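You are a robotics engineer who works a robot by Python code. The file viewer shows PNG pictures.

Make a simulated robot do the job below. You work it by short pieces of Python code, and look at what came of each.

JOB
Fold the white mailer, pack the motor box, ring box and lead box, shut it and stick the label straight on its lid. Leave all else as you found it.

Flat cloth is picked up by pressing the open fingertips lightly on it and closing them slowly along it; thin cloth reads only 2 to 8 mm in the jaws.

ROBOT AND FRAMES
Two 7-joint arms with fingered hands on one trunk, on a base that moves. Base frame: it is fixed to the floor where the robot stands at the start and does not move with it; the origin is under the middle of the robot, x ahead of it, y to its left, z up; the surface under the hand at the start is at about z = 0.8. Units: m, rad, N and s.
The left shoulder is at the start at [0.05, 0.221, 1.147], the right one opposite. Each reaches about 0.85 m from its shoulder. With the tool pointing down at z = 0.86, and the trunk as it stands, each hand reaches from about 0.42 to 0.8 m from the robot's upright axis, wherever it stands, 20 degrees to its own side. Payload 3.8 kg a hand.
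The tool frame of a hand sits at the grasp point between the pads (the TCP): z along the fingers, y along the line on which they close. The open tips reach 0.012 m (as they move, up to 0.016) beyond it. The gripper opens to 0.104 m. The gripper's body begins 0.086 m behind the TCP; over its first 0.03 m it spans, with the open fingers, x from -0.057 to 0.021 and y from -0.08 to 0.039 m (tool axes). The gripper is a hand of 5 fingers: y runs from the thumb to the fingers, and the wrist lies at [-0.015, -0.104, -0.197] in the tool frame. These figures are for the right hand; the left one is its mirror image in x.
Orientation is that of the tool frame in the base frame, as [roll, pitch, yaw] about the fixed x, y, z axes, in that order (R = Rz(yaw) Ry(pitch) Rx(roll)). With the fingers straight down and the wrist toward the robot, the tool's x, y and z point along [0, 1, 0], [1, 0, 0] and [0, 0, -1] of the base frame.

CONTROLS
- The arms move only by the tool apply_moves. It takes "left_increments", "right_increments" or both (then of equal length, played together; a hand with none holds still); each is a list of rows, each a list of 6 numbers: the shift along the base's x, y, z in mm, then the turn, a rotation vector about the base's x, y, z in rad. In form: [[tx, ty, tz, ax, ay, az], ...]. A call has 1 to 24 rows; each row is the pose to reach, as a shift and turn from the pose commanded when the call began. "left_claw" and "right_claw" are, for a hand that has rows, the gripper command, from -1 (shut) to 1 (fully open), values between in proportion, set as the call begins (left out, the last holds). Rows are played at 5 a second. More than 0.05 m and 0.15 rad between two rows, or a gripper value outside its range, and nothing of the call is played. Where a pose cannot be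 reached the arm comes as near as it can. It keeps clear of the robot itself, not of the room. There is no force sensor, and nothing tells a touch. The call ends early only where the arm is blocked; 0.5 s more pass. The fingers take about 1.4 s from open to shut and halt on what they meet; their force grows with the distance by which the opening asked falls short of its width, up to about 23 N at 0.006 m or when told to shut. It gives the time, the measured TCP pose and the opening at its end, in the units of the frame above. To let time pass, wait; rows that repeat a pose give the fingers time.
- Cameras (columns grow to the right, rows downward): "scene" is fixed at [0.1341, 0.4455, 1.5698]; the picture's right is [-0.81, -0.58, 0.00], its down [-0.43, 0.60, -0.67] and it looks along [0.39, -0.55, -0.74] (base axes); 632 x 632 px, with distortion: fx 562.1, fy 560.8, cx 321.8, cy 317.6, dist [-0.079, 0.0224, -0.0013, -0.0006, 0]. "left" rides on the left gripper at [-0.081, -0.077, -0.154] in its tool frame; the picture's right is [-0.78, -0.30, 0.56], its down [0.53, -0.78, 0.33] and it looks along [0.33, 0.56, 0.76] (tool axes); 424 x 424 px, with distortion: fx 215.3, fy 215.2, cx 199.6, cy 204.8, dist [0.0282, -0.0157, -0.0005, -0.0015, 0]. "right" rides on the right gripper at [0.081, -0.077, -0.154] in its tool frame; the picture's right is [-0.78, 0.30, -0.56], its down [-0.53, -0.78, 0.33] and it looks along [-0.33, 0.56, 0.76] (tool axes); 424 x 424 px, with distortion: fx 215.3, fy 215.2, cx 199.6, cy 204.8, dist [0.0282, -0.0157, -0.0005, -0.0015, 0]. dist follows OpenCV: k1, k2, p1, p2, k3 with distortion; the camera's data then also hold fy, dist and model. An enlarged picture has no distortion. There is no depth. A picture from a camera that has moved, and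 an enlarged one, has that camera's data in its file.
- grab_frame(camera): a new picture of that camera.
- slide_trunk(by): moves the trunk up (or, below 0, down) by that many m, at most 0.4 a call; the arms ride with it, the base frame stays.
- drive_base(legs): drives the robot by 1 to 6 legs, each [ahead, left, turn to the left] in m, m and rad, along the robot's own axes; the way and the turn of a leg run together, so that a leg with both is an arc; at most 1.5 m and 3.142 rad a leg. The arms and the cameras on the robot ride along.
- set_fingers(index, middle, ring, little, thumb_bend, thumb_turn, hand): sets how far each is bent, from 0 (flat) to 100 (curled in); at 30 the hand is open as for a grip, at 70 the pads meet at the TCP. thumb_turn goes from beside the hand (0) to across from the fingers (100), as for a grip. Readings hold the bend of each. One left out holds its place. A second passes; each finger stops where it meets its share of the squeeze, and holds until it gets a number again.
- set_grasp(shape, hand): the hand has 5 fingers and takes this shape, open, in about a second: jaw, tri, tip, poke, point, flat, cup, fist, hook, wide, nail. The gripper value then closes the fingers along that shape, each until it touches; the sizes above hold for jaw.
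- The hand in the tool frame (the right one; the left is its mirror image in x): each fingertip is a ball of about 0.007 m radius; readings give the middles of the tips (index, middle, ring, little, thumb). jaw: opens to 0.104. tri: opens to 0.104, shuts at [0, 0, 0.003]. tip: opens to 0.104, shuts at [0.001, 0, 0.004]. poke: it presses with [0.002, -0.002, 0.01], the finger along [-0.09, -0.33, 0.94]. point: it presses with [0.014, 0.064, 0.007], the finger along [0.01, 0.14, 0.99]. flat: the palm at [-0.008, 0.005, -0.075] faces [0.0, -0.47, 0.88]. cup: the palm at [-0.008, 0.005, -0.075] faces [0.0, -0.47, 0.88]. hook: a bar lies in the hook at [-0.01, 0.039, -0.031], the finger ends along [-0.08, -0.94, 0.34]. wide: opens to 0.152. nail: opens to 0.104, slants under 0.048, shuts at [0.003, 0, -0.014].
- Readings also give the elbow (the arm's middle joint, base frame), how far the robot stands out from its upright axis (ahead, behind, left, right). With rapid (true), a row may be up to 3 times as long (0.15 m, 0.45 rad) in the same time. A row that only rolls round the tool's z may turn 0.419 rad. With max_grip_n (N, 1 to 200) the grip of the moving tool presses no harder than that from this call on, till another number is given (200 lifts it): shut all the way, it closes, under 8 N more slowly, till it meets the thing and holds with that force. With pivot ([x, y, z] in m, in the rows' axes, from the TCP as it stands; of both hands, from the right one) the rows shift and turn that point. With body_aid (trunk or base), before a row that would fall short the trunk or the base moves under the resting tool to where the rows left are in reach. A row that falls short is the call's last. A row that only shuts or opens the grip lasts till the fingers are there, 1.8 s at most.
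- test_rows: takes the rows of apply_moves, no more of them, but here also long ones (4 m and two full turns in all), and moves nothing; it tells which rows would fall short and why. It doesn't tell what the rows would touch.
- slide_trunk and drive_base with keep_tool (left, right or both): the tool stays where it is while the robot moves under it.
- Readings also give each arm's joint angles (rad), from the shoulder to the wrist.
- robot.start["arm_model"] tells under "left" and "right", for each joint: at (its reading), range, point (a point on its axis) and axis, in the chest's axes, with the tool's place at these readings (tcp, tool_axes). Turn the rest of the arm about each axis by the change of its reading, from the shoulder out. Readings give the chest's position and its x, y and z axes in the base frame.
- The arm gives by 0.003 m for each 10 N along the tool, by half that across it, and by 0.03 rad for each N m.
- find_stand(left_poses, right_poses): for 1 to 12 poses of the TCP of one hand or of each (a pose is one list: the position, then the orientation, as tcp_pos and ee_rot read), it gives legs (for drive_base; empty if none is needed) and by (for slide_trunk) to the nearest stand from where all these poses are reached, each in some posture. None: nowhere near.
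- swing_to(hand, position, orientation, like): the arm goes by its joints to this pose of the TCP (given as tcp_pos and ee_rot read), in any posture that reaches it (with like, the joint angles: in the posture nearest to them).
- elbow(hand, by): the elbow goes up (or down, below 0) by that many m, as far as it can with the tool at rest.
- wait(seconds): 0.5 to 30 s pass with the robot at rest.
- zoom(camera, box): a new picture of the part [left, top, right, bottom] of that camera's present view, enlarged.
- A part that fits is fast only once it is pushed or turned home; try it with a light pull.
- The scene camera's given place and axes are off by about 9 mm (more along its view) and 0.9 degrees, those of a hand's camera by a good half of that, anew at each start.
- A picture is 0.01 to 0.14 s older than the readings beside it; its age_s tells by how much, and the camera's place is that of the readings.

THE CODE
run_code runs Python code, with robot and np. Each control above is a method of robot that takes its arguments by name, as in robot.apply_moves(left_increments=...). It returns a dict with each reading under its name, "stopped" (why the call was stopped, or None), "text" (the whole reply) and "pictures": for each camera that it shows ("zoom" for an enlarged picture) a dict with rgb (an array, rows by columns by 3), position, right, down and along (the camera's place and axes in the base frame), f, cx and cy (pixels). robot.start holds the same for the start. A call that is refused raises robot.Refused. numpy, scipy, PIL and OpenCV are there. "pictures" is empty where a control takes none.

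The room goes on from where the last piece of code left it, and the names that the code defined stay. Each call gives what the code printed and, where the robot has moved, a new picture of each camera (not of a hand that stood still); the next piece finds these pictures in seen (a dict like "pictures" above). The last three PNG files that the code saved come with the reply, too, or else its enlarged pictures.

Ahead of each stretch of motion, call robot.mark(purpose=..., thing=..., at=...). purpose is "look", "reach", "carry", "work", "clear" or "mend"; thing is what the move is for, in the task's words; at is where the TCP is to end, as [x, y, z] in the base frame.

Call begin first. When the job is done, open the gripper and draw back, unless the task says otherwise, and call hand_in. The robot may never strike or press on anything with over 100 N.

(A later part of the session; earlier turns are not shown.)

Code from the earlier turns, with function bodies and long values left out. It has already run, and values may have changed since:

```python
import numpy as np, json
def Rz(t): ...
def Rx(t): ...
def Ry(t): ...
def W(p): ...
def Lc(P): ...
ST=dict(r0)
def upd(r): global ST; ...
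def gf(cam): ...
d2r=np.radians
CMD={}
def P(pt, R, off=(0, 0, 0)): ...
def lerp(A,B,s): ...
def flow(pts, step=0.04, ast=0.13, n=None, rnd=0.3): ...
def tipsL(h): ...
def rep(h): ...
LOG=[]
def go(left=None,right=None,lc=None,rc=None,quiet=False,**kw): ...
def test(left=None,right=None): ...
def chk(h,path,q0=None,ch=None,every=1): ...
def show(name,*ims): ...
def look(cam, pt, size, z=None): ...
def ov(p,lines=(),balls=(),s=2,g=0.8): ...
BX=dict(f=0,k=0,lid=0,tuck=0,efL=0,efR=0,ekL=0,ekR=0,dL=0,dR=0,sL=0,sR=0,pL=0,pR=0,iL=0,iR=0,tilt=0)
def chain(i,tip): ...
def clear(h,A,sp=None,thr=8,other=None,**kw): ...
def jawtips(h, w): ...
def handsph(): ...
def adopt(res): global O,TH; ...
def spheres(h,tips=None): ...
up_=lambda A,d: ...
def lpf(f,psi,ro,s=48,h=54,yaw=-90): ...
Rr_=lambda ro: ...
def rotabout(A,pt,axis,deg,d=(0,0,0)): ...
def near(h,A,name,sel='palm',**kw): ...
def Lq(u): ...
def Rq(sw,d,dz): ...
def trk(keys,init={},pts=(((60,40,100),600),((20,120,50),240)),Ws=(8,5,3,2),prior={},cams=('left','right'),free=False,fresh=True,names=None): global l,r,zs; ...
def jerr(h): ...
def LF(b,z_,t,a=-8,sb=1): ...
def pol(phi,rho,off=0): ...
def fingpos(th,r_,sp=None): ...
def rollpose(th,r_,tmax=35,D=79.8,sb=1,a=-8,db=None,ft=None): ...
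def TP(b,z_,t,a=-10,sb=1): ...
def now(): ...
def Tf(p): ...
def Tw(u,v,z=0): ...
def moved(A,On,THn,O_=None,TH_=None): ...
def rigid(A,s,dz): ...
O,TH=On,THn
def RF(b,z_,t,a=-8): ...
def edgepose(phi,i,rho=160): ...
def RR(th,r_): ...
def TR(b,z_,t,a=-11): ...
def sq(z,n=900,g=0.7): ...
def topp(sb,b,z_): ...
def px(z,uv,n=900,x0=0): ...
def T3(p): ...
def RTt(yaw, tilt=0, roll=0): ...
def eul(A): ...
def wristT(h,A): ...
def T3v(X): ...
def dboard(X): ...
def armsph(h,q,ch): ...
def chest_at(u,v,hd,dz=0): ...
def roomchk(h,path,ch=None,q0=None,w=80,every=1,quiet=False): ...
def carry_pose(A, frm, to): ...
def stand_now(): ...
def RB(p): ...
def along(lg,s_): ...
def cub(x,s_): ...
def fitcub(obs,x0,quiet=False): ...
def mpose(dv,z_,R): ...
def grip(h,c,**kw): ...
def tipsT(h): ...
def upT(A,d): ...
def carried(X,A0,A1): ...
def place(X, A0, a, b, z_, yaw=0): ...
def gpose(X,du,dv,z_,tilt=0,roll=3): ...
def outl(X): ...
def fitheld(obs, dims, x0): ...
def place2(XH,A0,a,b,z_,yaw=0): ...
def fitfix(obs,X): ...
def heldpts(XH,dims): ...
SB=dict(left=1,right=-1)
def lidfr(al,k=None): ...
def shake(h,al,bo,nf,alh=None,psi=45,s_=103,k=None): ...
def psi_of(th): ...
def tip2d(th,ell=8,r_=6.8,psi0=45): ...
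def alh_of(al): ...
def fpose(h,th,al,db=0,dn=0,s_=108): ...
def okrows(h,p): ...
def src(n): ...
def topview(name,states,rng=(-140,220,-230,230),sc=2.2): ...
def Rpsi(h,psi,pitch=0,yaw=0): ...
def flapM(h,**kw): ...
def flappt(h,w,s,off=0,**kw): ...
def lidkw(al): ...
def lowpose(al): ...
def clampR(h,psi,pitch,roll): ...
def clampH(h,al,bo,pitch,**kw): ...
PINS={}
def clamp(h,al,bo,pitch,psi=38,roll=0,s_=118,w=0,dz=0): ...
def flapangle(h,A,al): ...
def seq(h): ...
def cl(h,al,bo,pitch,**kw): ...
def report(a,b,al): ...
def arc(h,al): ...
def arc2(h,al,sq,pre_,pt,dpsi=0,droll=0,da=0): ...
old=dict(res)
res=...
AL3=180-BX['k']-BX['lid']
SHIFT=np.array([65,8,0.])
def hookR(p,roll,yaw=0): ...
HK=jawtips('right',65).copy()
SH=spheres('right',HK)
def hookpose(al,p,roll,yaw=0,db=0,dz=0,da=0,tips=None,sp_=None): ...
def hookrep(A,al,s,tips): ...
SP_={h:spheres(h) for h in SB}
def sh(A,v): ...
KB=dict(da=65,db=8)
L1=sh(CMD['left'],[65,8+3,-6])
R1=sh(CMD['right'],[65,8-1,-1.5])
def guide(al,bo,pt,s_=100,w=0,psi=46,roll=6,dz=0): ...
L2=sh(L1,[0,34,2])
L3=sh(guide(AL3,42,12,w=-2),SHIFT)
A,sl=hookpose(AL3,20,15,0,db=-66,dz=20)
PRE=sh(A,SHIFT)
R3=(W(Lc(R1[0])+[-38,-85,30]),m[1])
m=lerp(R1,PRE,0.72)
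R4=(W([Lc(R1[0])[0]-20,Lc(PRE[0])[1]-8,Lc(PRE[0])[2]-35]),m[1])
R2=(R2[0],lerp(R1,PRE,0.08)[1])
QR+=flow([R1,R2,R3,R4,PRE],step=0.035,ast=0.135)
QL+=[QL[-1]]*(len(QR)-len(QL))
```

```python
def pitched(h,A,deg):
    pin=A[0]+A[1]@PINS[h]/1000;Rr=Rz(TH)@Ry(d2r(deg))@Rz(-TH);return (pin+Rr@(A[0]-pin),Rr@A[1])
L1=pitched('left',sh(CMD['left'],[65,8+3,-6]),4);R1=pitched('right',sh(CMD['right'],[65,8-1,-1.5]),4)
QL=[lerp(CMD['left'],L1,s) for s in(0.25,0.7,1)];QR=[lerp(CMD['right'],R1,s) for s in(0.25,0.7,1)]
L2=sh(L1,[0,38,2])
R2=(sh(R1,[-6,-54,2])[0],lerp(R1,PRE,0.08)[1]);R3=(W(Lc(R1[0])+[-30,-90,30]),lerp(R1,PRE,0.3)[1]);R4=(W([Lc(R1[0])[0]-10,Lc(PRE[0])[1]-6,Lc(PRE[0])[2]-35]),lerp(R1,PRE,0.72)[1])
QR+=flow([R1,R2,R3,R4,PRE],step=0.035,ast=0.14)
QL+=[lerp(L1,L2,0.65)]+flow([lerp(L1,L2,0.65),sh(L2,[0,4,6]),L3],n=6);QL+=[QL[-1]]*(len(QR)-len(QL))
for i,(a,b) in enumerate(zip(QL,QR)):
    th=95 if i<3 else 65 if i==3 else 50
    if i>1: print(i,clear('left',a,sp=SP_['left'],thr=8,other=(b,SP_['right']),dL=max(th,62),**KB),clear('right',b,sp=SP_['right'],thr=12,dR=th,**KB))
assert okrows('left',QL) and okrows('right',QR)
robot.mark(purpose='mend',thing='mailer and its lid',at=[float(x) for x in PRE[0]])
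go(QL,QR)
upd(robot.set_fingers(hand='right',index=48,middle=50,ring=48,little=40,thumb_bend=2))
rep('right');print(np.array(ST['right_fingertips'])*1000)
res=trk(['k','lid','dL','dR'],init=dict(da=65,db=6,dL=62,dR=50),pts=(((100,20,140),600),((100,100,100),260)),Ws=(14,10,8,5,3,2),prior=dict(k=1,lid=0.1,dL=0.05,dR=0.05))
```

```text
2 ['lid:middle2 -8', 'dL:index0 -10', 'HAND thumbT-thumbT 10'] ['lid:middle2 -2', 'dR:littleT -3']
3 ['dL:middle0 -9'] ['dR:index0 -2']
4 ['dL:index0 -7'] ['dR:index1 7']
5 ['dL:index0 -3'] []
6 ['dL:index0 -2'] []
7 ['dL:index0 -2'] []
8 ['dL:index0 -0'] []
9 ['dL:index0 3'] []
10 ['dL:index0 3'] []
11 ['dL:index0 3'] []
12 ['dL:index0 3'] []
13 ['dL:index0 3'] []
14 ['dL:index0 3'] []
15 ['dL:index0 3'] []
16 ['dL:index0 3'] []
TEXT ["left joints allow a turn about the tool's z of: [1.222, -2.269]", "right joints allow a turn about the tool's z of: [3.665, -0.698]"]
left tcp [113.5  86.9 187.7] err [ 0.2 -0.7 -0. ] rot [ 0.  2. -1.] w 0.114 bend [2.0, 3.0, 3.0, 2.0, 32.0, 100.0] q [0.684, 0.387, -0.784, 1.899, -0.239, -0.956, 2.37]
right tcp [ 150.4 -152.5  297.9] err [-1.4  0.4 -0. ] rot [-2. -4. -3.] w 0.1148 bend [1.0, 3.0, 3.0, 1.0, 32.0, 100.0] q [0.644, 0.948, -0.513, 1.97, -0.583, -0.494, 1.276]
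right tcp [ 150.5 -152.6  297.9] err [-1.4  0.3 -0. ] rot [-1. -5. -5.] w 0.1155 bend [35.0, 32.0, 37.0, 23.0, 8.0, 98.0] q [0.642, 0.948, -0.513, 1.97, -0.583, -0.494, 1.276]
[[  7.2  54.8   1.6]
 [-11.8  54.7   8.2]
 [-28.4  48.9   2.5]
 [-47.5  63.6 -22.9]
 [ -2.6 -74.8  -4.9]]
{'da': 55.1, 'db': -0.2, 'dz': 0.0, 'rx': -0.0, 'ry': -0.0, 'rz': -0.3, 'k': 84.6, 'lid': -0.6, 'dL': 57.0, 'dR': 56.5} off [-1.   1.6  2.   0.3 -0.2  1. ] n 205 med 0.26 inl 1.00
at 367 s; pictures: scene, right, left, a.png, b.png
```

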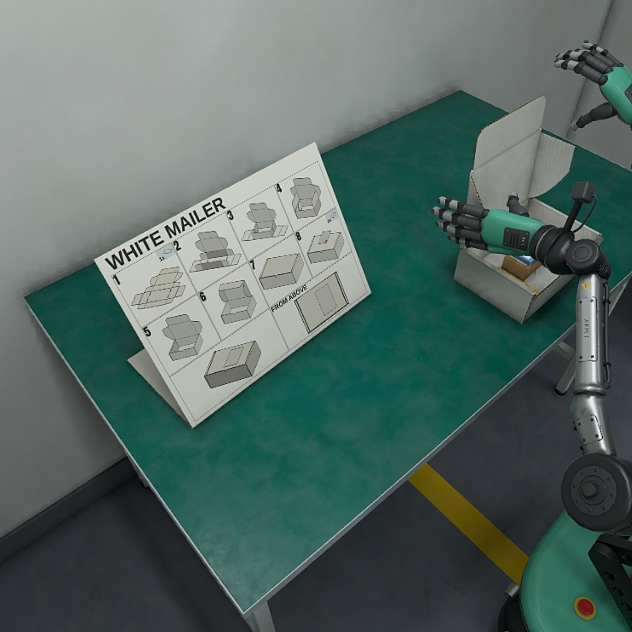

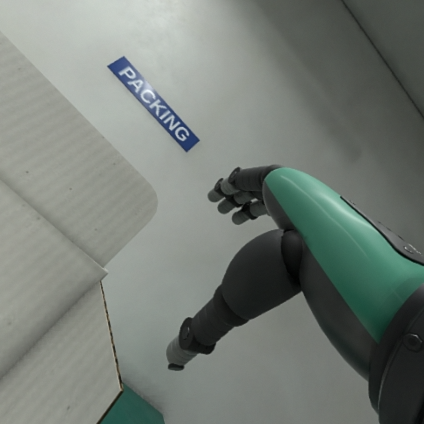

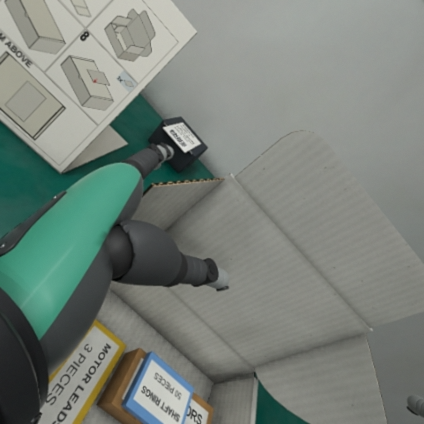

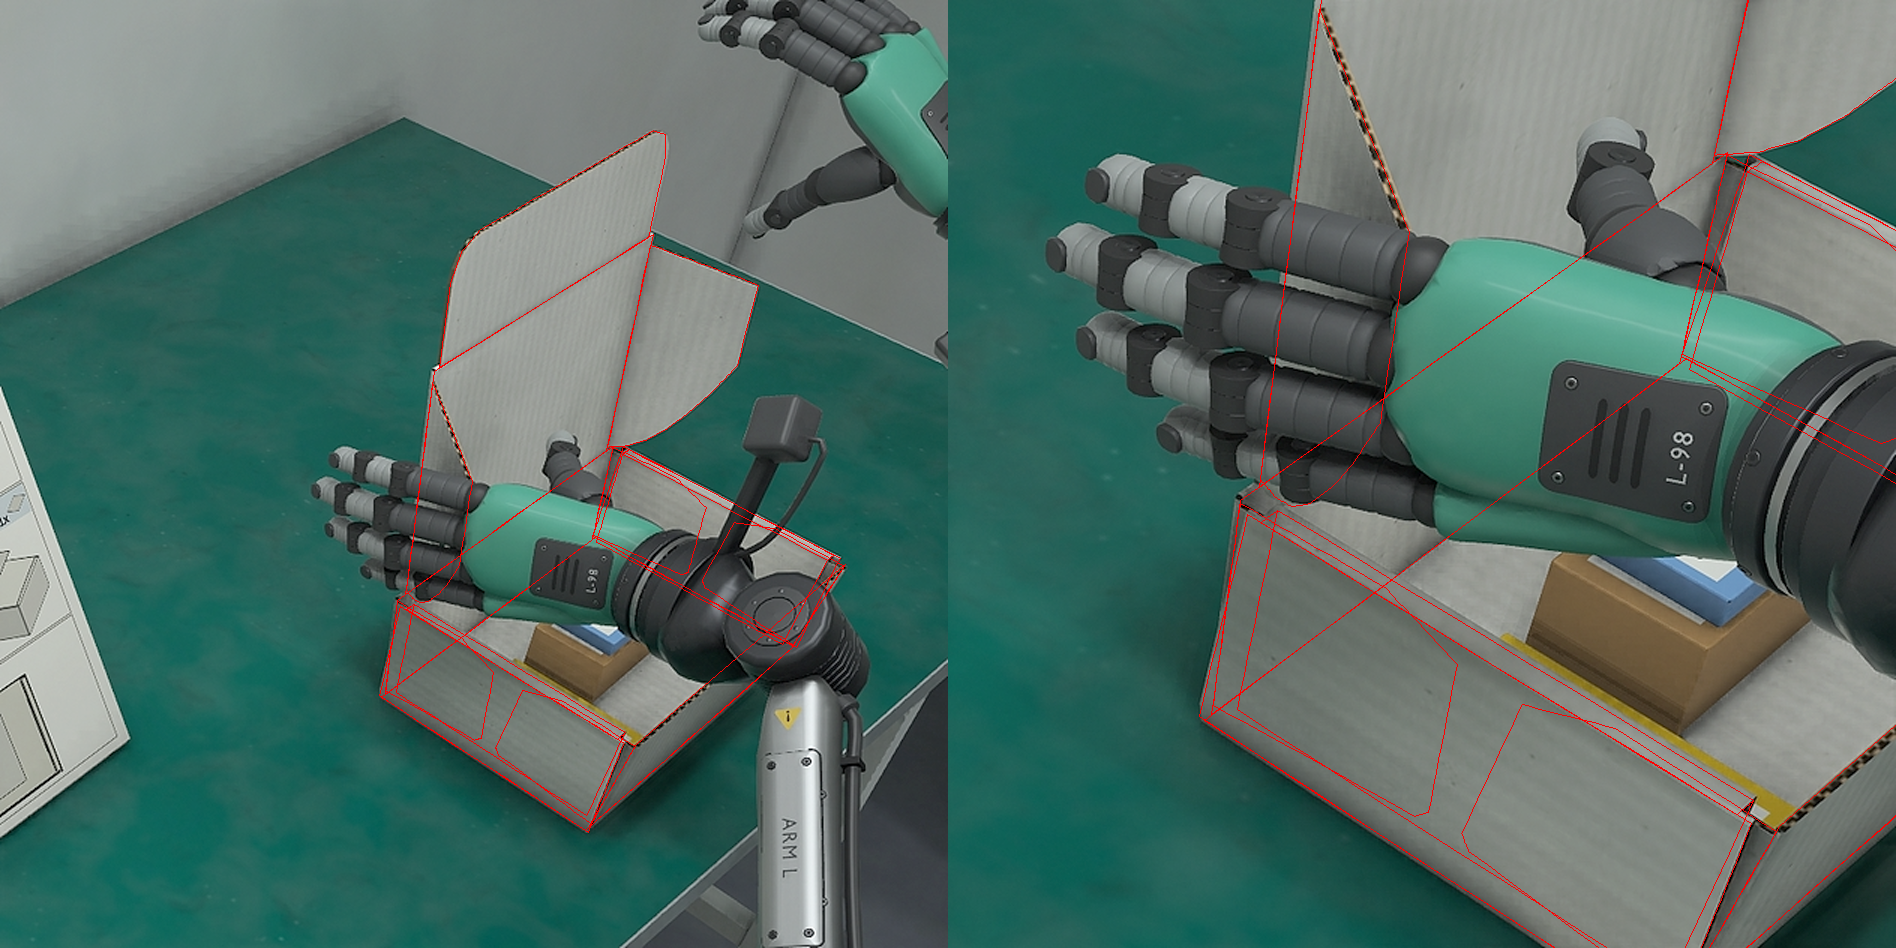

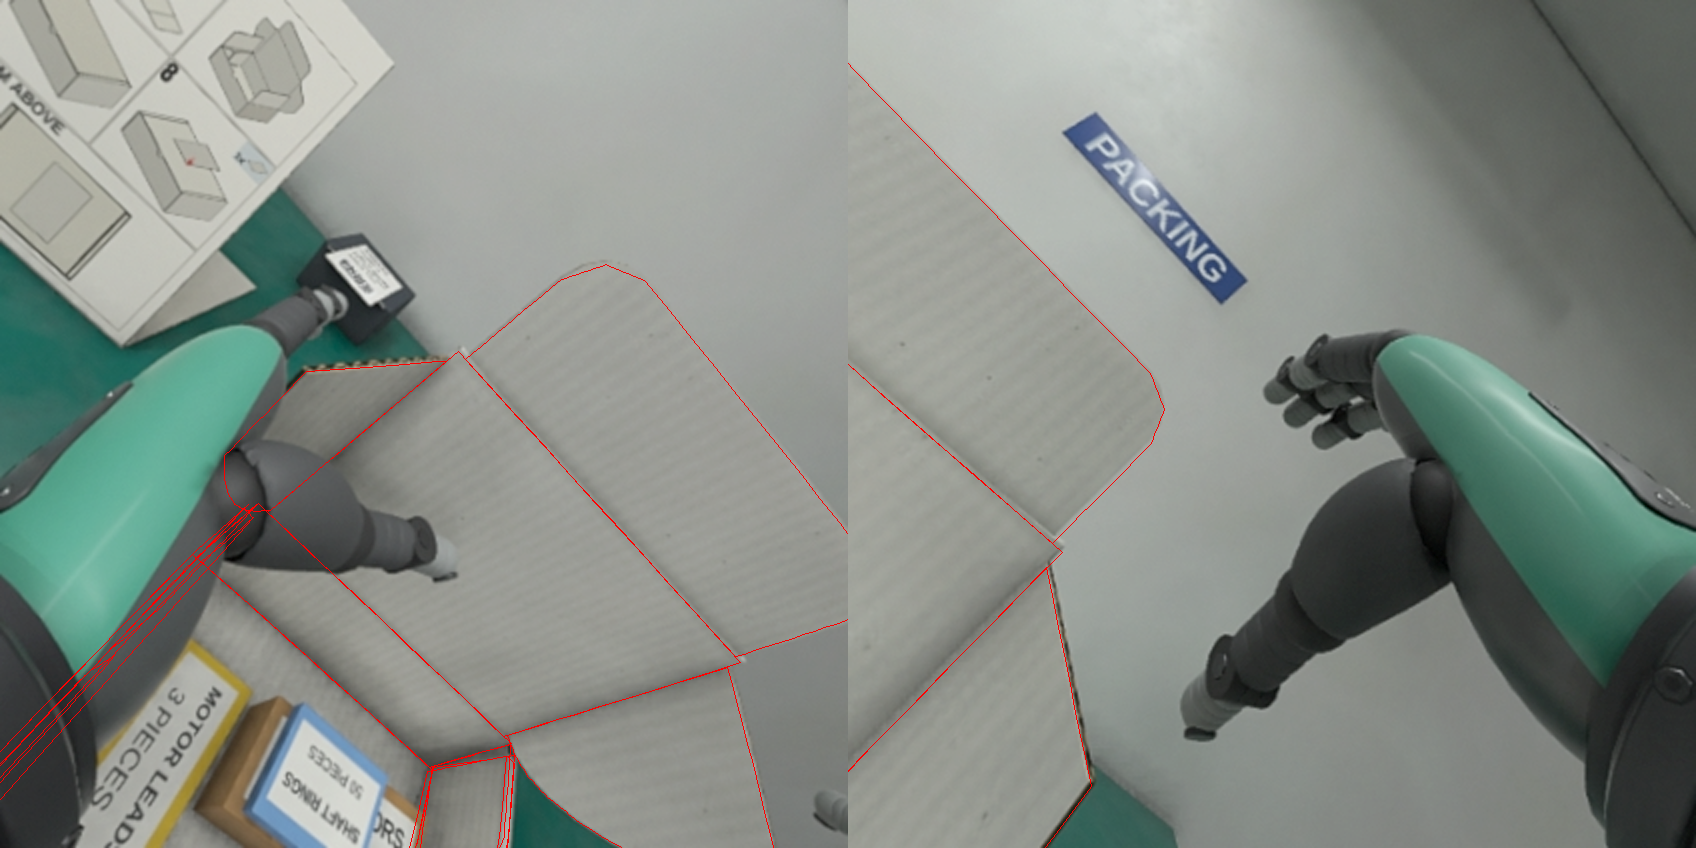

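```python
adopt(res);AL3=180-BX['k']-BX['lid'];print(AL3)
z1=look('scene',Lc(CMD['right'][0])+[-20,0,0],260);g=gf('right')
show('a',ov(z1,balls=tipsL('right'),s=1.35)[:848],ov(g,balls=tipsL('right')))
```

```text
O [ 0.298 -0.451  0.799] TH -10.51 edge a -149.8
96.0
at 367 s; pictures: a.png
```

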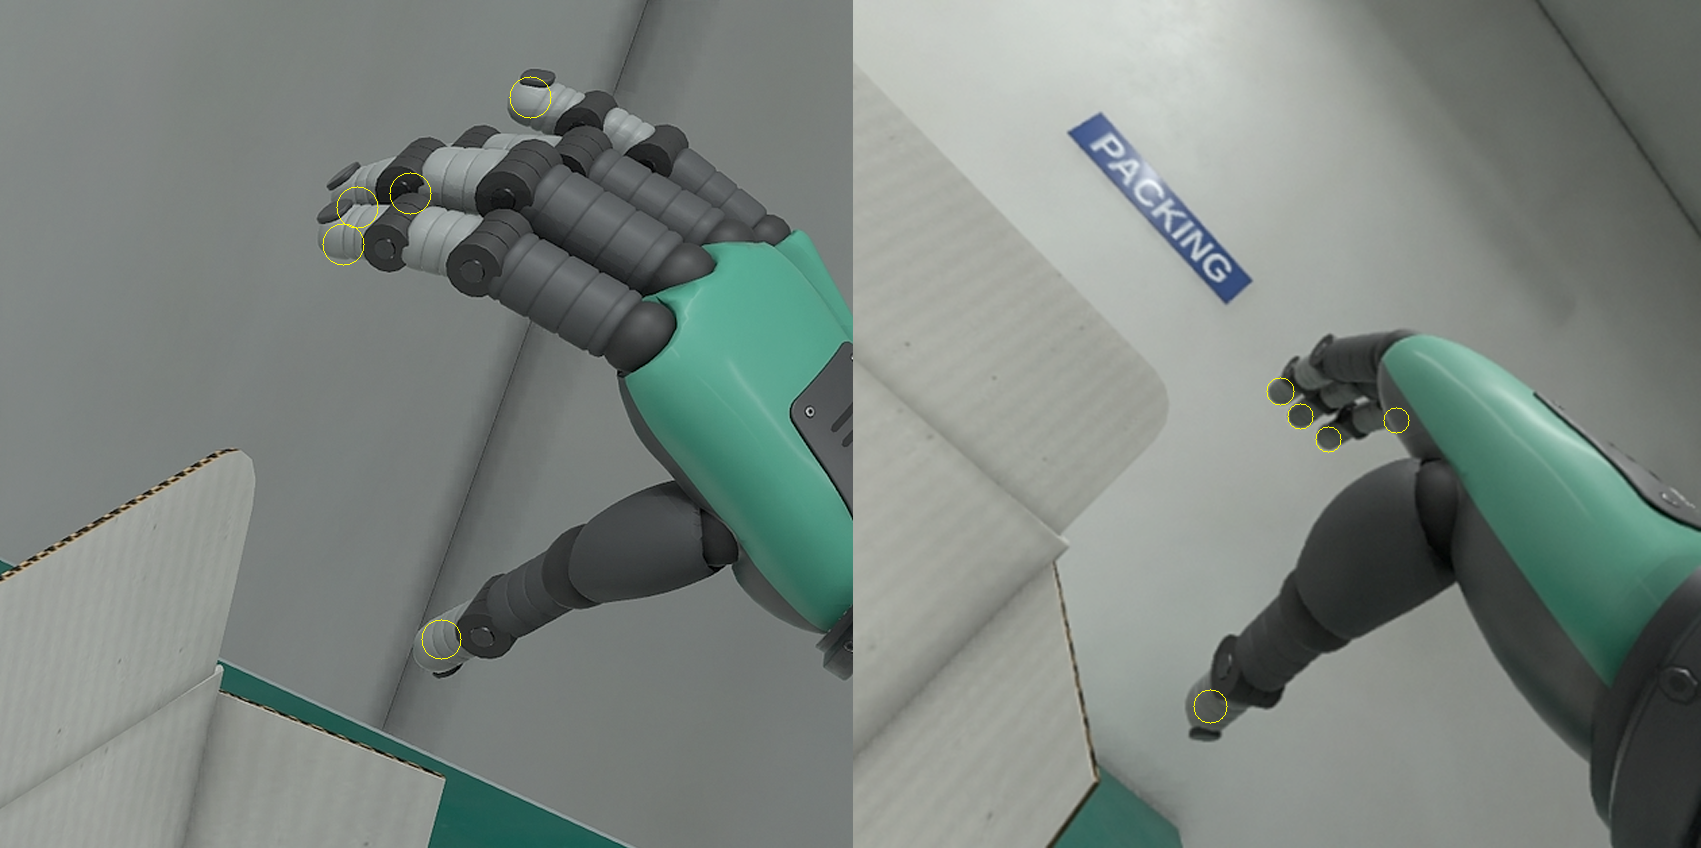

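```python
upd(robot.wait(seconds=0.8));rep('right');print(np.array(ST['right_fingertips'])*1000);print(np.array(ST['left_fingertips'])*1000)
HK=np.array(ST['right_fingertips'])*1000;SH=spheres('right')
for i in(0,1,2,4): print(np.round(chain(i,HK[i])).tolist())
for p,roll,yaw in((20,15,0),(22,12,0),(18,14,5),(15,14,8)):
    A,sl=hookpose(AL3,p,roll,yaw);print(p,roll,yaw,'normal tilt %.0f'%sl,Lc(A[0]).round(0));hookrep(A,AL3,SH,HK)
```

```text
right tcp [  96.1 -151.9  297.9] err [-1.5  0.3 -0. ] rot [-1. -5. -5.] w 0.0963 bend [48.0, 48.0, 48.0, 39.0, 9.0, 97.0] q [0.642, 0.948, -0.513, 1.97, -0.583, -0.494, 1.276]
[[  6.5  36.3   4.2]
 [-11.2  35.1   4.7]
 [-27.4  35.4   0.5]
 [-43.   49.2 -15.1]
 [ -2.6 -74.8  -4.9]]
[[-10.7  94.  -22.6]
 [ 10.2 102.8 -14.4]
 [ 31.8  93.7 -20.7]
 [ 52.3  74.9 -34.6]
 [ -3.8 -32.5   6.3]]
[[12.0, 30.0, -75.0], [9.0, 45.0, -36.0], [8.0, 43.0, -12.0], [6.0, 36.0, 4.0]]
[[-7.0, 32.0, -79.0], [-9.0, 48.0, -37.0], [-10.0, 44.0, -10.0], [-11.0, 35.0, 5.0]]
[[-26.0, 27.0, -81.0], [-27.0, 44.0, -41.0], [-27.0, 42.0, -16.0], [-27.0, 35.0, 0.0]]
[[4.0, -27.0, -98.0], [1.0, -55.0, -58.0], [-1.0, -70.0, -28.0], [-3.0, -75.0, -5.0]]
20 15 0 normal tilt 41 [107. -93. 275.]
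  tips (w,s,b) [(-13, 229, -78), (-14, 232, -95), (-11, 237, -111), (0, 258, -122), (21, 129, -115)] ['tuck:index2 -1', 'dR:thumb2 -4']
22 12 0 normal tilt 43 [106. -97. 274.]
  tips (w,s,b) [(-13, 228, -83), (-14, 230, -101), (-11, 235, -117), (-1, 255, -129), (25, 128, -115)] ['tuck:index2 -1', 'dR:thumb2 -3']
18 14 5 normal tilt 39 [110. -92. 274.]
  tips (w,s,b) [(-13, 229, -76), (-16, 232, -93), (-14, 237, -109), (-3, 257, -122), (14, 128, -115)] ['lid:thumbT 5', 'tuck:index2 -1', 'dR:thumbT -4']
15 14 8 normal tilt 36 [112. -92. 274.]
  tips (w,s,b) [(-13, 230, -75), (-16, 233, -92), (-15, 238, -108), (-4, 258, -121), (7, 127, -115)] ['lid:thumbT -1', 'tuck:index2 -1', 'dR:thumbT -4']
at 368 s; pictures: scene, right
```

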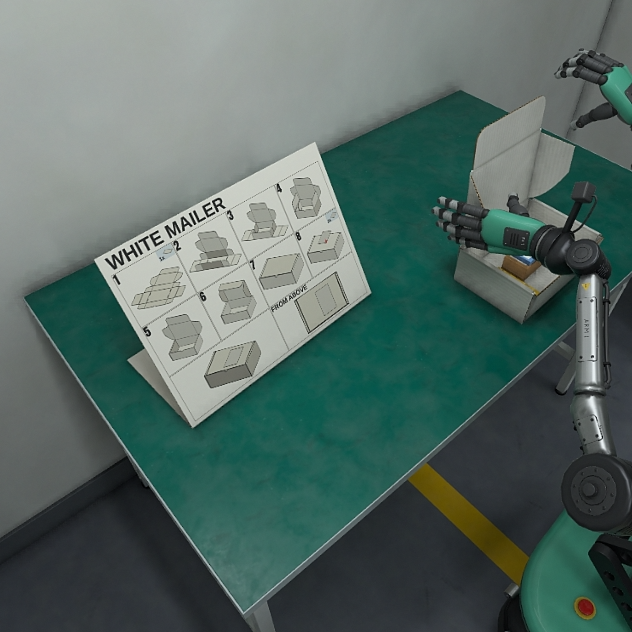

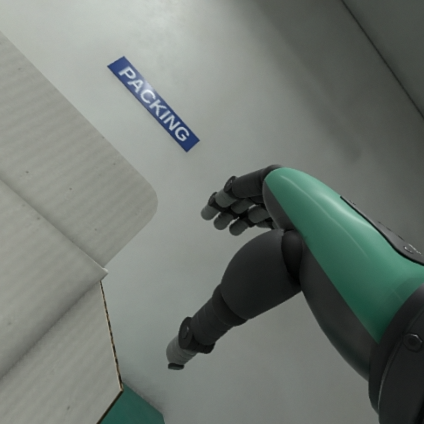

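```python
upd(robot.set_fingers(hand='right',index=35,middle=38,ring=37,little=30,thumb_bend=0));rep('right');print(np.array(ST['right_fingertips'])*1000)
HK=np.array(ST['right_fingertips'])*1000;SH=spheres('right')
for i in(0,1,2,4): print(np.round(chain(i,HK[i])).tolist())
for p,roll,yaw in((26,15,0),(30,15,0),(33,15,0),(30,12,0),(30,18,0),(32,15,6)):
    A,sl=hookpose(AL3,p,roll,yaw);print(p,roll,yaw,'normal tilt %.0f'%sl,Lc(A[0]).round(0));hookrep(A,AL3,SH,HK)
```

```text
right tcp [  96.2 -151.9  297.9] err [-1.4  0.3 -0. ] rot [-1. -5. -5.] w 0.1163 bend [35.0, 38.0, 37.0, 31.0, 3.0, 97.0] q [0.642, 0.948, -0.513, 1.97, -0.583, -0.494, 1.276]
[[  6.   51.9   3.9]
 [-11.9  48.    4.4]
 [-27.8  50.2   0. ]
 [-42.8  55.8 -18.7]
 [ -2.5 -78.1  -6.6]]
[[12.0, 30.0, -75.0], [9.0, 48.0, -37.0], [7.0, 52.0, -14.0], [6.0, 52.0, 4.0]]
[[-7.0, 32.0, -79.0], [-9.0, 53.0, -39.0], [-11.0, 53.0, -12.0], [-12.0, 48.0, 4.0]]
[[-26.0, 27.0, -81.0], [-27.0, 47.0, -43.0], [-27.0, 51.0, -17.0], [-28.0, 50.0, 0.0]]
[[4.0, -27.0, -98.0], [1.0, -56.0, -59.0], [-1.0, -72.0, -30.0], [-2.0, -78.0, -7.0]]
26 15 0 normal tilt 26 [ 98. -93. 266.]
  tips (w,s,b) [(-13, 232, -73), (-13, 233, -92), (-11, 240, -107), (3, 255, -120), (39, 120, -115)] ['tuck:index2 -0', 'dR:thumb2 -2']
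30 15 0 normal tilt 30 [ 95. -93. 267.]
  tips (w,s,b) [(-13, 231, -73), (-14, 232, -92), (-12, 239, -107), (1, 255, -120), (47, 123, -115)] ['tuck:index2 -0', 'dR:thumb2 -1']
33 15 0 normal tilt 33 [ 93. -93. 268.]
  tips (w,s,b) [(-13, 230, -73), (-14, 231, -92), (-13, 238, -107), (0, 255, -120), (52, 125, -115)] ['tuck:index2 -1', 'dR:thumb2 -0']
30 12 0 normal tilt 30 [ 95. -97. 266.]
  tips (w,s,b) [(-13, 231, -80), (-13, 231, -98), (-12, 237, -113), (2, 253, -127), (48, 121, -115)] ['tuck:index2 -0', 'dR:thumb2 -1']
30 18 0 normal tilt 30 [ 96. -89. 268.]
  tips (w,s,b) [(-13, 231, -67), (-14, 232, -85), (-13, 241, -100), (0, 257, -112), (46, 125, -115)] ['tuck:index2 -0', 'dR:thumb2 -1']
32 15 6 normal tilt 32 [ 96. -88. 267.]
  tips (w,s,b) [(-13, 231, -66), (-16, 231, -84), (-16, 239, -99), (-5, 256, -113), (46, 125, -115)] ['tuck:index2 -1', 'dR:thumb2 -0']
at 369 s; pictures: scene, right
```

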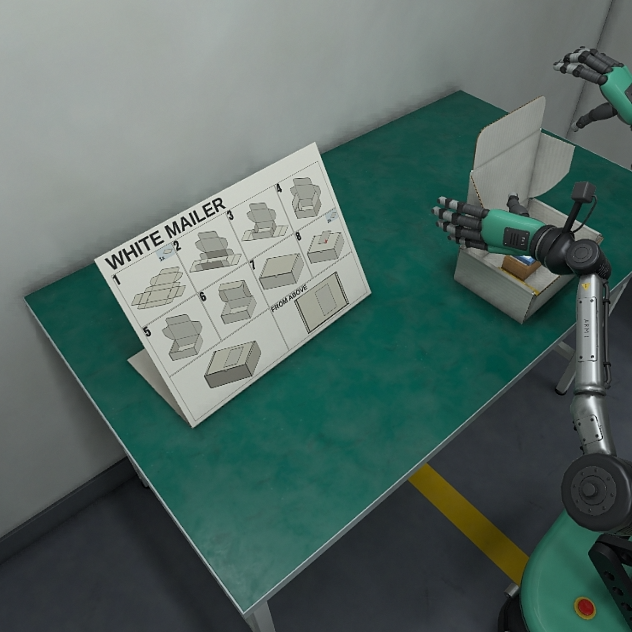

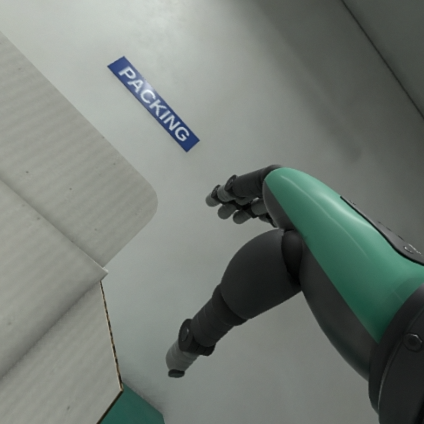

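```python
SP_['left']=spheres('left');PP,RO=30,14
FINR=hookpose(AL3,PP,RO,db=3.5,da=3.5,dz=0.5)[0]
wps=[hookpose(AL3,PP,RO,db=db,da=da,dz=dz)[0] for db,da,dz in((-34,16,1),(-22,12,0.5),(-12,8,0.5),(-3,5,0.5),(3.5,3.5,0.5))]
QR=flow([CMD['right'],wps[0]],n=3)+wps[1:]
QL=flow([CMD['left'],guide(AL3,38,14,w=-9,psi=44)],n=3)+[guide(AL3,bo,14,w=w,psi=43) for bo,w in((27,-5),(17,-2.5),(8,-1),(2,-1))]
H,d,n=lidfr(AL3)
for a,b,th in zip(QL,QR,(57,57,57,68,80,91,99)):
    X=Lc(HK/1000@b[1].T+b[0]);print(th,[(round((x-H)@n),round((x-H)@d),round(x[1])) for x in X[[0,1,4]]],clear('right',b,sp=SH,thr=8,dR=th),clear('left',a,sp=SP_['left'],thr=6,other=(b,SH),dL=th),flapangle('left',a,AL3))
print(okrows('left',QL),okrows('right',QR));test(QL,QR)
```

```text
57 [(-12, 255, -125), (-13, 256, -143), (34, 140, -166)] [] ['dL:index0 0'] (np.float64(55.0), np.str_('index0'))
57 [(-21, 244, -117), (-21, 245, -136), (33, 132, -158)] [] ['dL:index0 -3'] (np.float64(61.0), np.str_('index0'))
57 [(-29, 234, -110), (-29, 234, -128), (31, 125, -149)] ['dR:thumb2 -1'] ['dL:index0 -7'] (np.float64(66.0), np.str_('index0'))
68 [(-25, 233, -98), (-25, 233, -116), (35, 124, -137)] ['dR:thumb2 -4'] ['dL:index0 -8'] (np.float64(77.0), np.str_('index0'))
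80 [(-21, 232, -88), (-21, 233, -106), (39, 123, -127)] ['tuck:index2 4', 'dR:thumb2 -4'] ['dL:index0 -5'] (np.float64(86.0), np.str_('index0'))
91 [(-18, 232, -79), (-19, 232, -97), (42, 123, -118)] ['tuck:index2 2', 'dR:thumb2 -3'] ['dL:index0 -4'] (np.float64(93.0), np.str_('index0'))
99 [(-16, 232, -72), (-17, 232, -90), (44, 123, -112)] ['tuck:index2 2', 'dR:thumb2 -2'] ['lid:index2 2', 'dL:index0 -1'] (np.float64(98.0), np.str_('index0'))
True True
every row is in reach
left fingertips at the last pose, as now bent (base frame): [[0.428, -0.354, 0.995], [0.434, -0.351, 0.972], [0.42, -0.348, 0.953], [0.393, -0.346, 0.939], [0.342, -0.449, 0.992]]
right fingertips at the last pose, as now bent (base frame): [[0.409, -0.544, 1.106], [0.406, -0.562, 1.107], [0.402, -0.577, 1.114], [0.388, -0.588, 1.131], [0.332, -0.57, 1.004]]
at 369 s; pictures: scene
```

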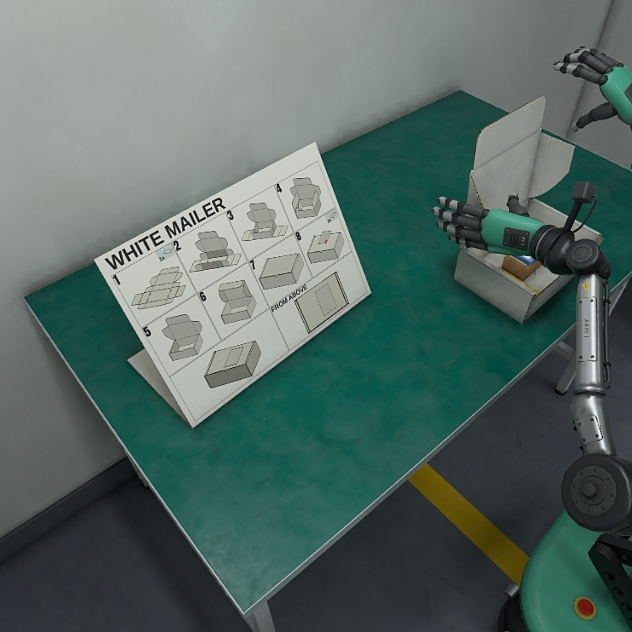

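```python
QL=flow([CMD['left'],guide(AL3,43,14,w=-10,psi=44)],n=3)+[guide(AL3,bo,14,w=w,psi=43) for bo,w in((32,-6),(21,-3),(10,-1),(2,-1))]
robot.mark(purpose='work',thing='dust flaps and lid of the mailer',at=[float(x) for x in QR[-1][0]])
go(QL,QR)
res=trk(['k','lid','dL','dR'],init=dict(dL=98,dR=99),pts=(((50,0,150),560),((90,-90,250),200)),Ws=(12,8,5,3,2),prior=dict(k=1,lid=0.1,dL=0.05,dR=0.05))
H,d,n=lidfr(180-res['k']-res['lid'],res['k'])
print(tipsL('left').round(0));print(tipsL('right').round(0))
```

```text
TEXT ["left joints allow a turn about the tool's z of: [4.189, -1.92]", "right joints allow a turn about the tool's z of: [3.316, -0.873]"]
left tcp [ 59.   37.7 187.9] err [0.1 0.3 0.5] rot [ 2.  2. -2.] w 0.117 bend [0.0, 3.0, 3.0, 2.0, 32.0, 100.0] q [0.742, 0.225, -0.857, 1.805, -0.339, -1.08, 2.391]
right tcp [ 98.5 -90.3 267.4] err [0.1 0.3 0.4] rot [-2. -3. -5.] w 0.1142 bend [35.0, 38.0, 37.0, 33.0, 9.0, 98.0] q [0.82, 0.857, -0.724, 1.988, -0.307, -0.719, 1.049]
{'da': 1.2, 'db': 2.4, 'dz': 0.0, 'rx': 0.0, 'ry': -0.0, 'rz': -1.6, 'k': 84.9, 'lid': -0.2, 'dL': 100.3, 'dR': 100.4} off [-1.8 -0.   0.4  0.6  0.9  0.8] n 194 med 0.23 inl 1.00
[[111. 122. 195.]
 [117. 123. 172.]
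 [101. 123. 154.]
 [ 74. 121. 139.]
 [ 42.   9. 193.]]
[[ 126.  -72.  308.]
 [ 127.  -90.  308.]
 [ 126. -105.  316.]
 [ 114. -118.  331.]
 [  57. -110.  207.]]
at 371 s; pictures: scene, right, left, a.png, b.png
```

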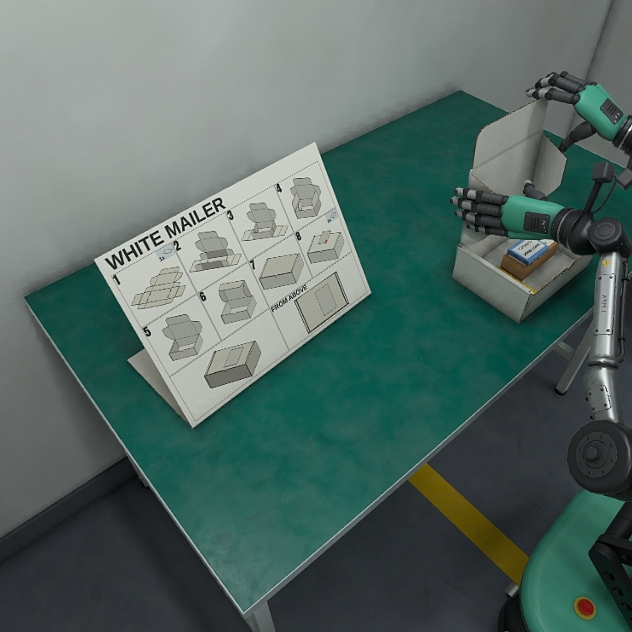

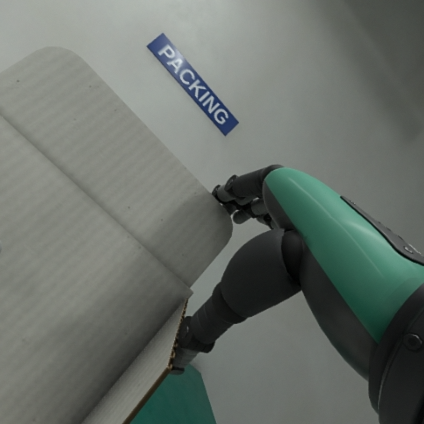

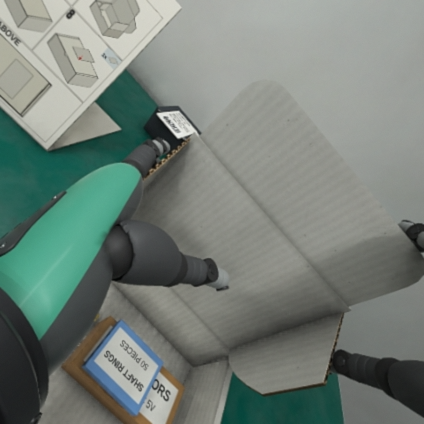

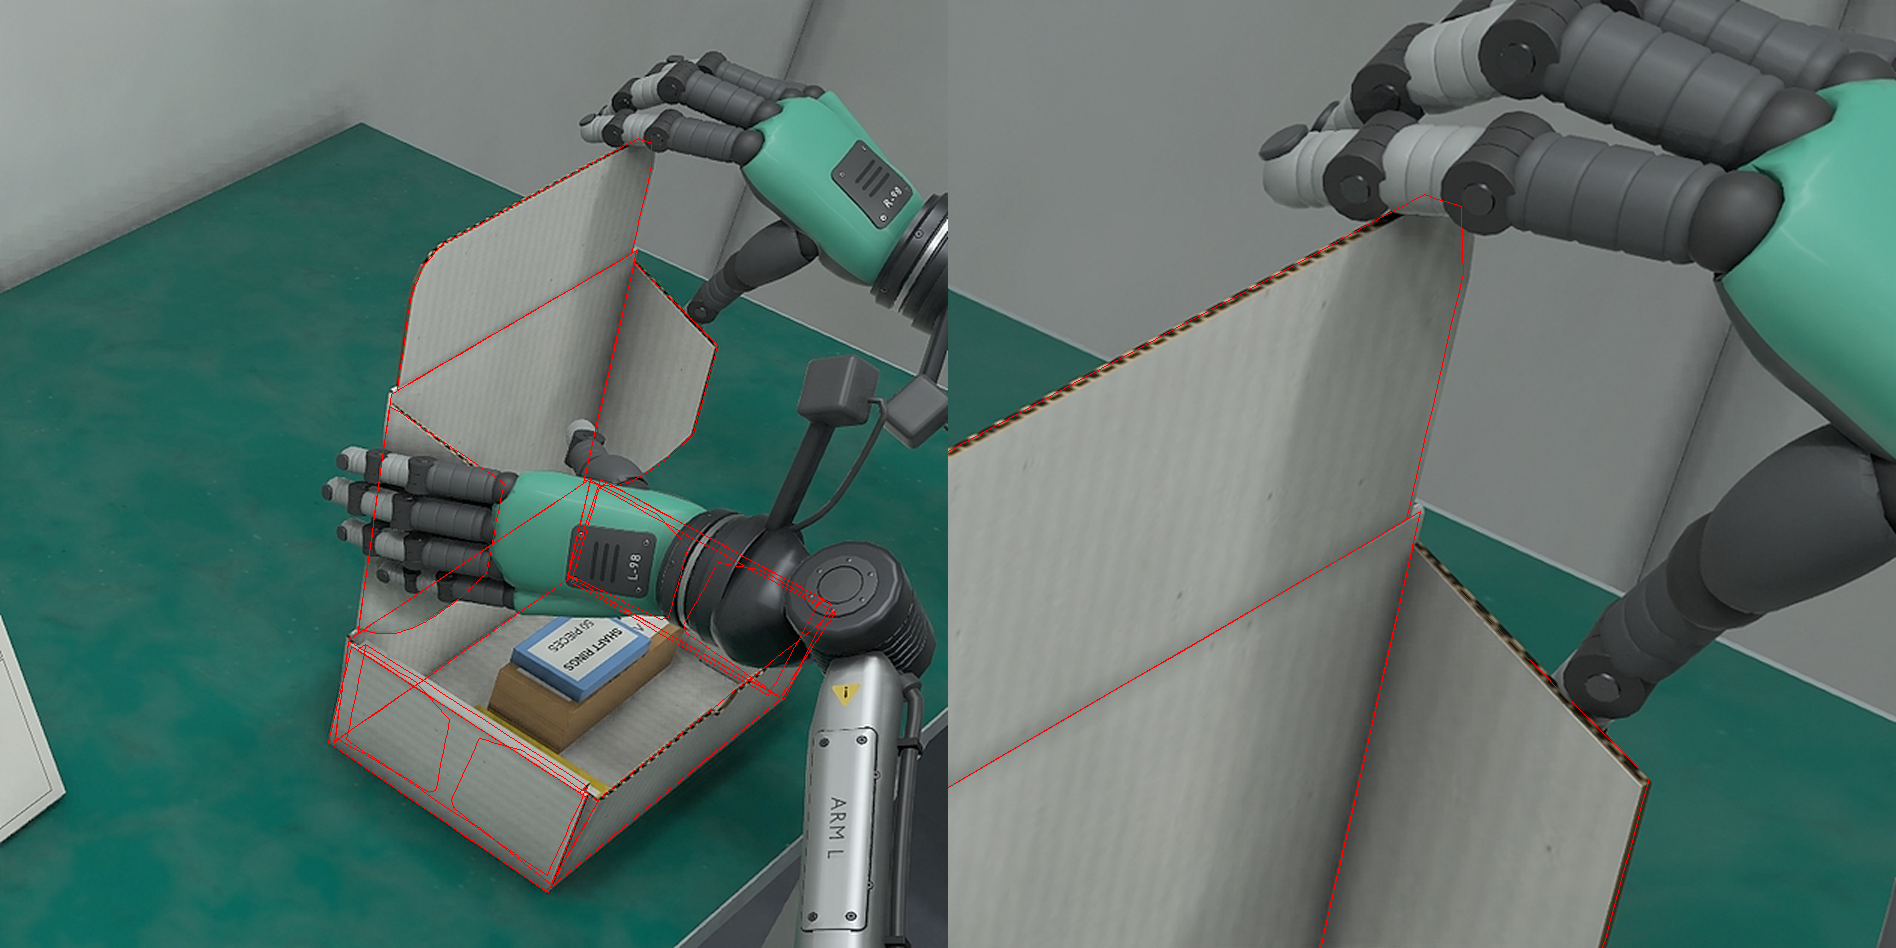

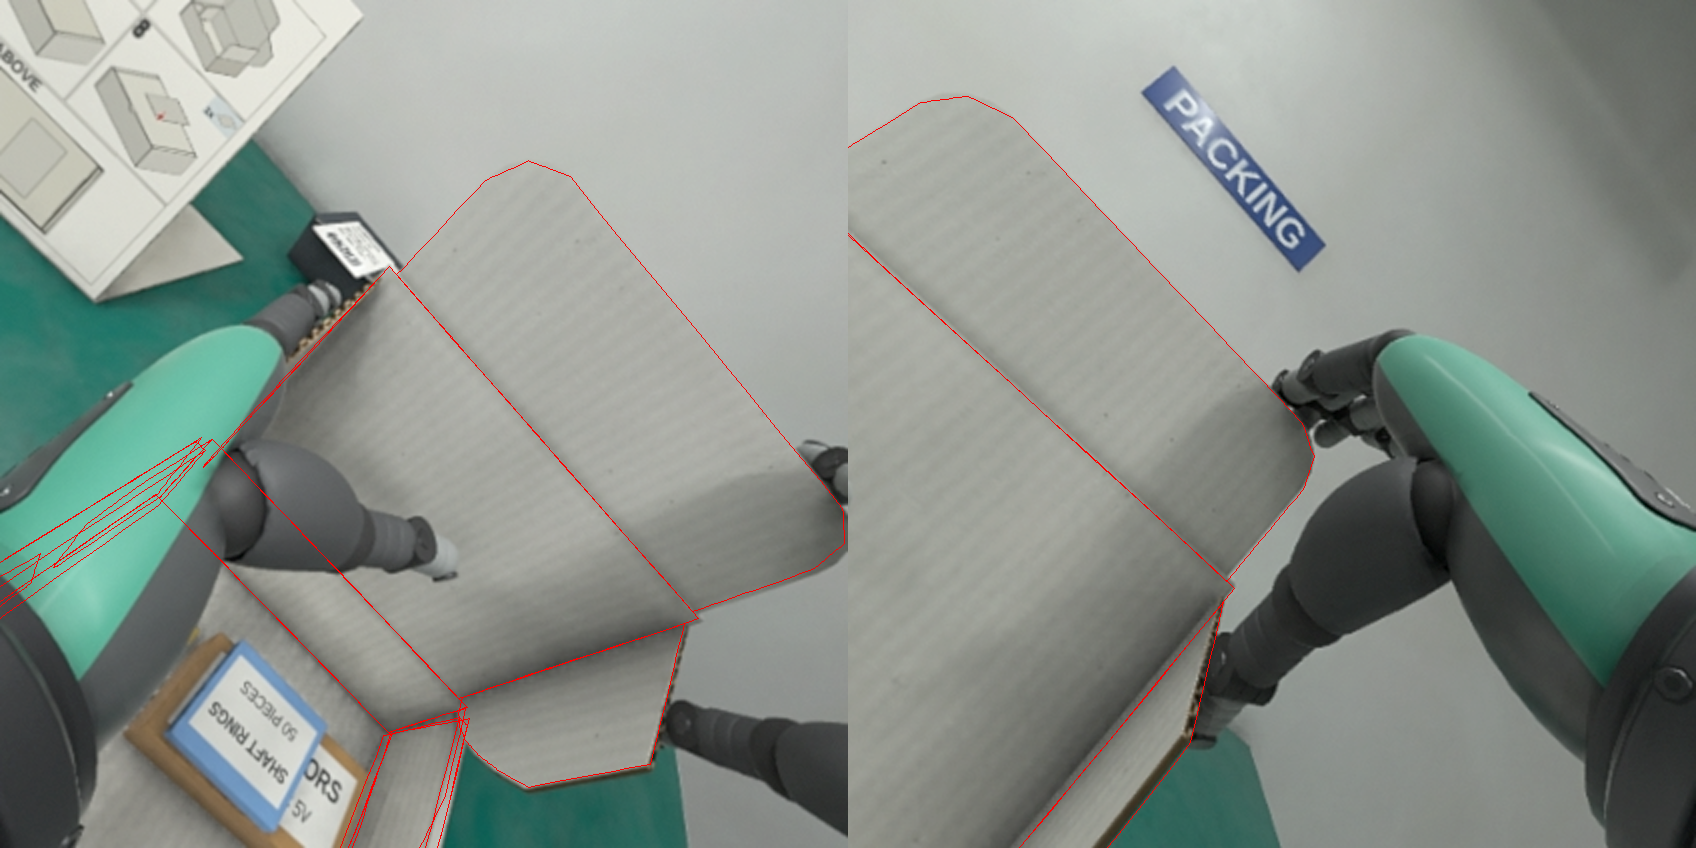

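```python
adopt(res);AL3=180-BX['k']-BX['lid'];print(AL3)
HK=np.array(ST['right_fingertips'])*1000;SH=spheres('right');SP_['left']=spheres('left')
C0={h:CMD[h] for h in SB};c=chain(0,HK[0]);CON=np.array(c[3])+(np.array(c[2])-np.array(c[3]))/np.linalg.norm(np.array(c[2])-np.array(c[3]))*14
H,d,n=lidfr(AL3);p=Lc(C0['right'][0]+C0['right'][1]@CON/1000);print('contact axis point',((p-H)@n,(p-H)@d,p[1]));BCON=p[1]
pl=Lc(C0['left'][0]+C0['left'][1]@PINS['left']/1000);LW,LS,LB=(pl-H)@n,(pl-H)@d,pl[1];print(LW,LS,LB)
def RyT(deg): return Rz(TH)@Ry(d2r(deg))@Rz(-TH)
def toparc(al,pre_,co=0.9):
    H,d,n=lidfr(al);rel=d2r(25+(1-co)*(AL3-al));p=H+228*d+(8.0-pre_)*(np.cos(rel)*d-np.sin(rel)*n);p[1]=BCON
    return P(p,RyT(-co*(AL3-al))@C0['right'][1],CON)
def leftarc(al):
    H,d,n=lidfr(al);p=H+LW*n+LS*d;p[1]=LB;return P(p,RyT(-14*np.tanh((AL3-al)/16))@C0['left'][1],PINS['left'])
for al,pr in((AL3,3),(88,3),(80,2.5),(72,2),(64,1.5),(56,1),(50,1)):
    a,b=leftarc(al),toparc(al,pr);H,d,n=lidfr(al);X=Lc(HK/1000@b[1].T+b[0]);kw=dict(lid=180-BX['k']-al)
    print(round(al),Lc(b[0]).round(0),[(round((x-H)@n),round((x-H)@d),round(x[1])) for x in X[[0,1,4]]],clear('right',b,sp=SH,thr=8,**kw),clear('left',a,sp=SP_['left'],thr=6,other=(b,SH),**kw),flapangle('left',a,al)[0])
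als=[AL3,92,87,80,72,64,56,50];chk('right',[toparc(a,2) for a in als],every=3);test([leftarc(a) for a in als],[toparc(a,2) for a in als])
```

```text
O [ 0.3   -0.449  0.799] TH -12.11 edge a -151.0
95.3
contact axis point (np.float64(-7.7226752497827), np.float64(237.5699044960622), np.float64(-70.34274712443745))
1.9312815544320756 99.55777669268929 122.28496573796006
95 [ 94. -90. 263.] [(-15, 227, -71), (-16, 227, -89), (44, 120, -111)] ['tuck:index2 -4', 'dR:thumbT -1'] ['lid:index2 2', 'dL:index0 -1'] 100.0
88 [ 70. -90. 262.] [(-15, 226, -71), (-16, 227, -89), (46, 121, -111)] ['tuck:index2 -4', 'dR:thumbT -1'] ['lid:index2 2', 'dL:index0 -1'] 100.0
80 [ 44. -90. 259.] [(-15, 227, -71), (-16, 227, -89), (47, 122, -111)] ['tuck:index2 -3', 'dR:thumbT -1'] ['lid:index2 2', 'dL:index0 -2'] 100.0
72 [ 19. -90. 252.] [(-15, 227, -71), (-16, 227, -89), (48, 123, -111)] ['tuck:index2 -3', 'dR:thumbT -1'] ['lid:index2 1', 'dL:index0 -2'] 101.0
64 [ -5. -90. 241.] [(-15, 227, -71), (-17, 227, -89), (50, 124, -111)] ['tuck:index2 -2', 'dR:thumbT -0'] ['lid:index2 1', 'dL:index0 -2'] 103.0
56 [-28. -90. 227.] [(-16, 227, -71), (-17, 228, -89), (51, 125, -111)] ['tuck:index2 -2', 'dR:thumbT -0'] ['lid:index1 -0', 'dL:index0 -3'] 106.0
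50 [-43. -90. 214.] [(-16, 227, -71), (-17, 227, -89), (52, 126, -111)] ['tuck:index2 -2', 'dR:thumbT -0'] ['lid:index1 -1', 'dL:index0 -4'] 109.0
0 [ 0.8   0.87 -0.72  2.01 -0.31 -0.71  1.06] e0.0 elb [-347. -366.  201.] wr [-124. -136.  277.]
3 [ 0.49  0.87 -0.6   2.13 -0.91 -0.67  1.39] e0.1 elb [-397. -370.  166.] wr [-172. -136.  221.]
6 [ 0.33  0.91 -0.77  2.05 -1.79 -1.    1.97] e0.0 elb [-432. -378.  160.] wr [-214. -136.  111.]
7 [ 0.32  0.89 -0.82  1.98 -1.94 -1.12  2.05] e0.0 elb [-433. -374.  154.] wr [-217. -136.   81.]
every row is in reach
left fingertips at the last pose, as now bent (base frame): [[0.353, -0.331, 0.975], [0.364, -0.336, 0.952], [0.354, -0.334, 0.93], [0.332, -0.333, 0.91], [0.268, -0.434, 0.955]]
right fingertips at the last pose, as now bent (base frame): [[0.237, -0.507, 1.06], [0.233, -0.525, 1.061], [0.225, -0.539, 1.066], [0.204, -0.548, 1.07], [0.242, -0.549, 0.938]]
at 371 s; pictures: scene
```

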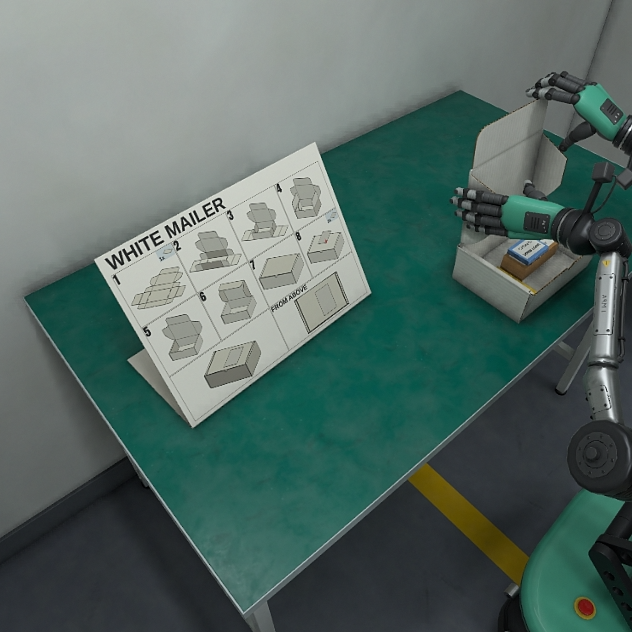

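```python
st=[(AL3-0.5,4),(92.5,4.5),(89,4.5),(84,4),(79,3.5)]
QR=[toparc(al,pr,co=1.0) for al,pr in st];QL=[leftarc(al) for al,pr in st]
assert okrows('left',QL) and okrows('right',QR)
robot.mark(purpose='work',thing='lid of the mailer',at=[float(x) for x in QR[-1][0]])
go(QL,QR)
print(np.array(ST['right_fingertips'])*1000)
res=trk(['k','lid','dL','dR','tuck'],init=dict(lid=14,k=86),pts=(((30,0,150),560),((40,100,80),260)),Ws=(14,10,8,5,3,2),prior=dict(k=0.3,lid=0.05,dL=0.1,dR=0.1,tuck=0.3))
```

```text
TEXT ["left joints allow a turn about the tool's z of: [6.109, -2.094]", "right joints allow a turn about the tool's z of: [2.094, -5.061]"]
left tcp [ 26.9  37.5 178.9] err [-0.5  0.9  0.3] rot [-1. -4.  2.] w 0.1146 bend [2.0, 3.0, 3.0, 2.0, 32.0, 100.0] q [0.614, 0.272, -0.911, 1.854, -0.675, -0.956, 2.588]
right tcp [ 41.2 -89.  257. ] err [-0.5  1.2 -0. ] rot [ 1. -2. -3.] w 0.117 bend [34.0, 38.0, 37.0, 33.0, 3.0, 97.0] q [0.457, 0.836, -0.583, 2.11, -1.037, -0.66, 1.456]
[[  6.   54.6   3.8]
 [-11.9  48.    4.4]
 [-27.8  50.2   0. ]
 [-42.1  54.6 -17.7]
 [ -1.5 -76.4  -7.4]]
{'da': 0.4, 'db': 0.4, 'dz': 0.0, 'rx': 0.0, 'ry': -0.0, 'rz': -0.1, 'k': 85.3, 'lid': 14.9, 'dL': 100.5, 'dR': 99.4, 'tuck': 1.9} off [-0.2 -0.4  0.4 -2.3  3.1  2.8] n 203 med 0.25 inl 0.99
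at 373 s; pictures: scene, right, left, a.png, b.png
```

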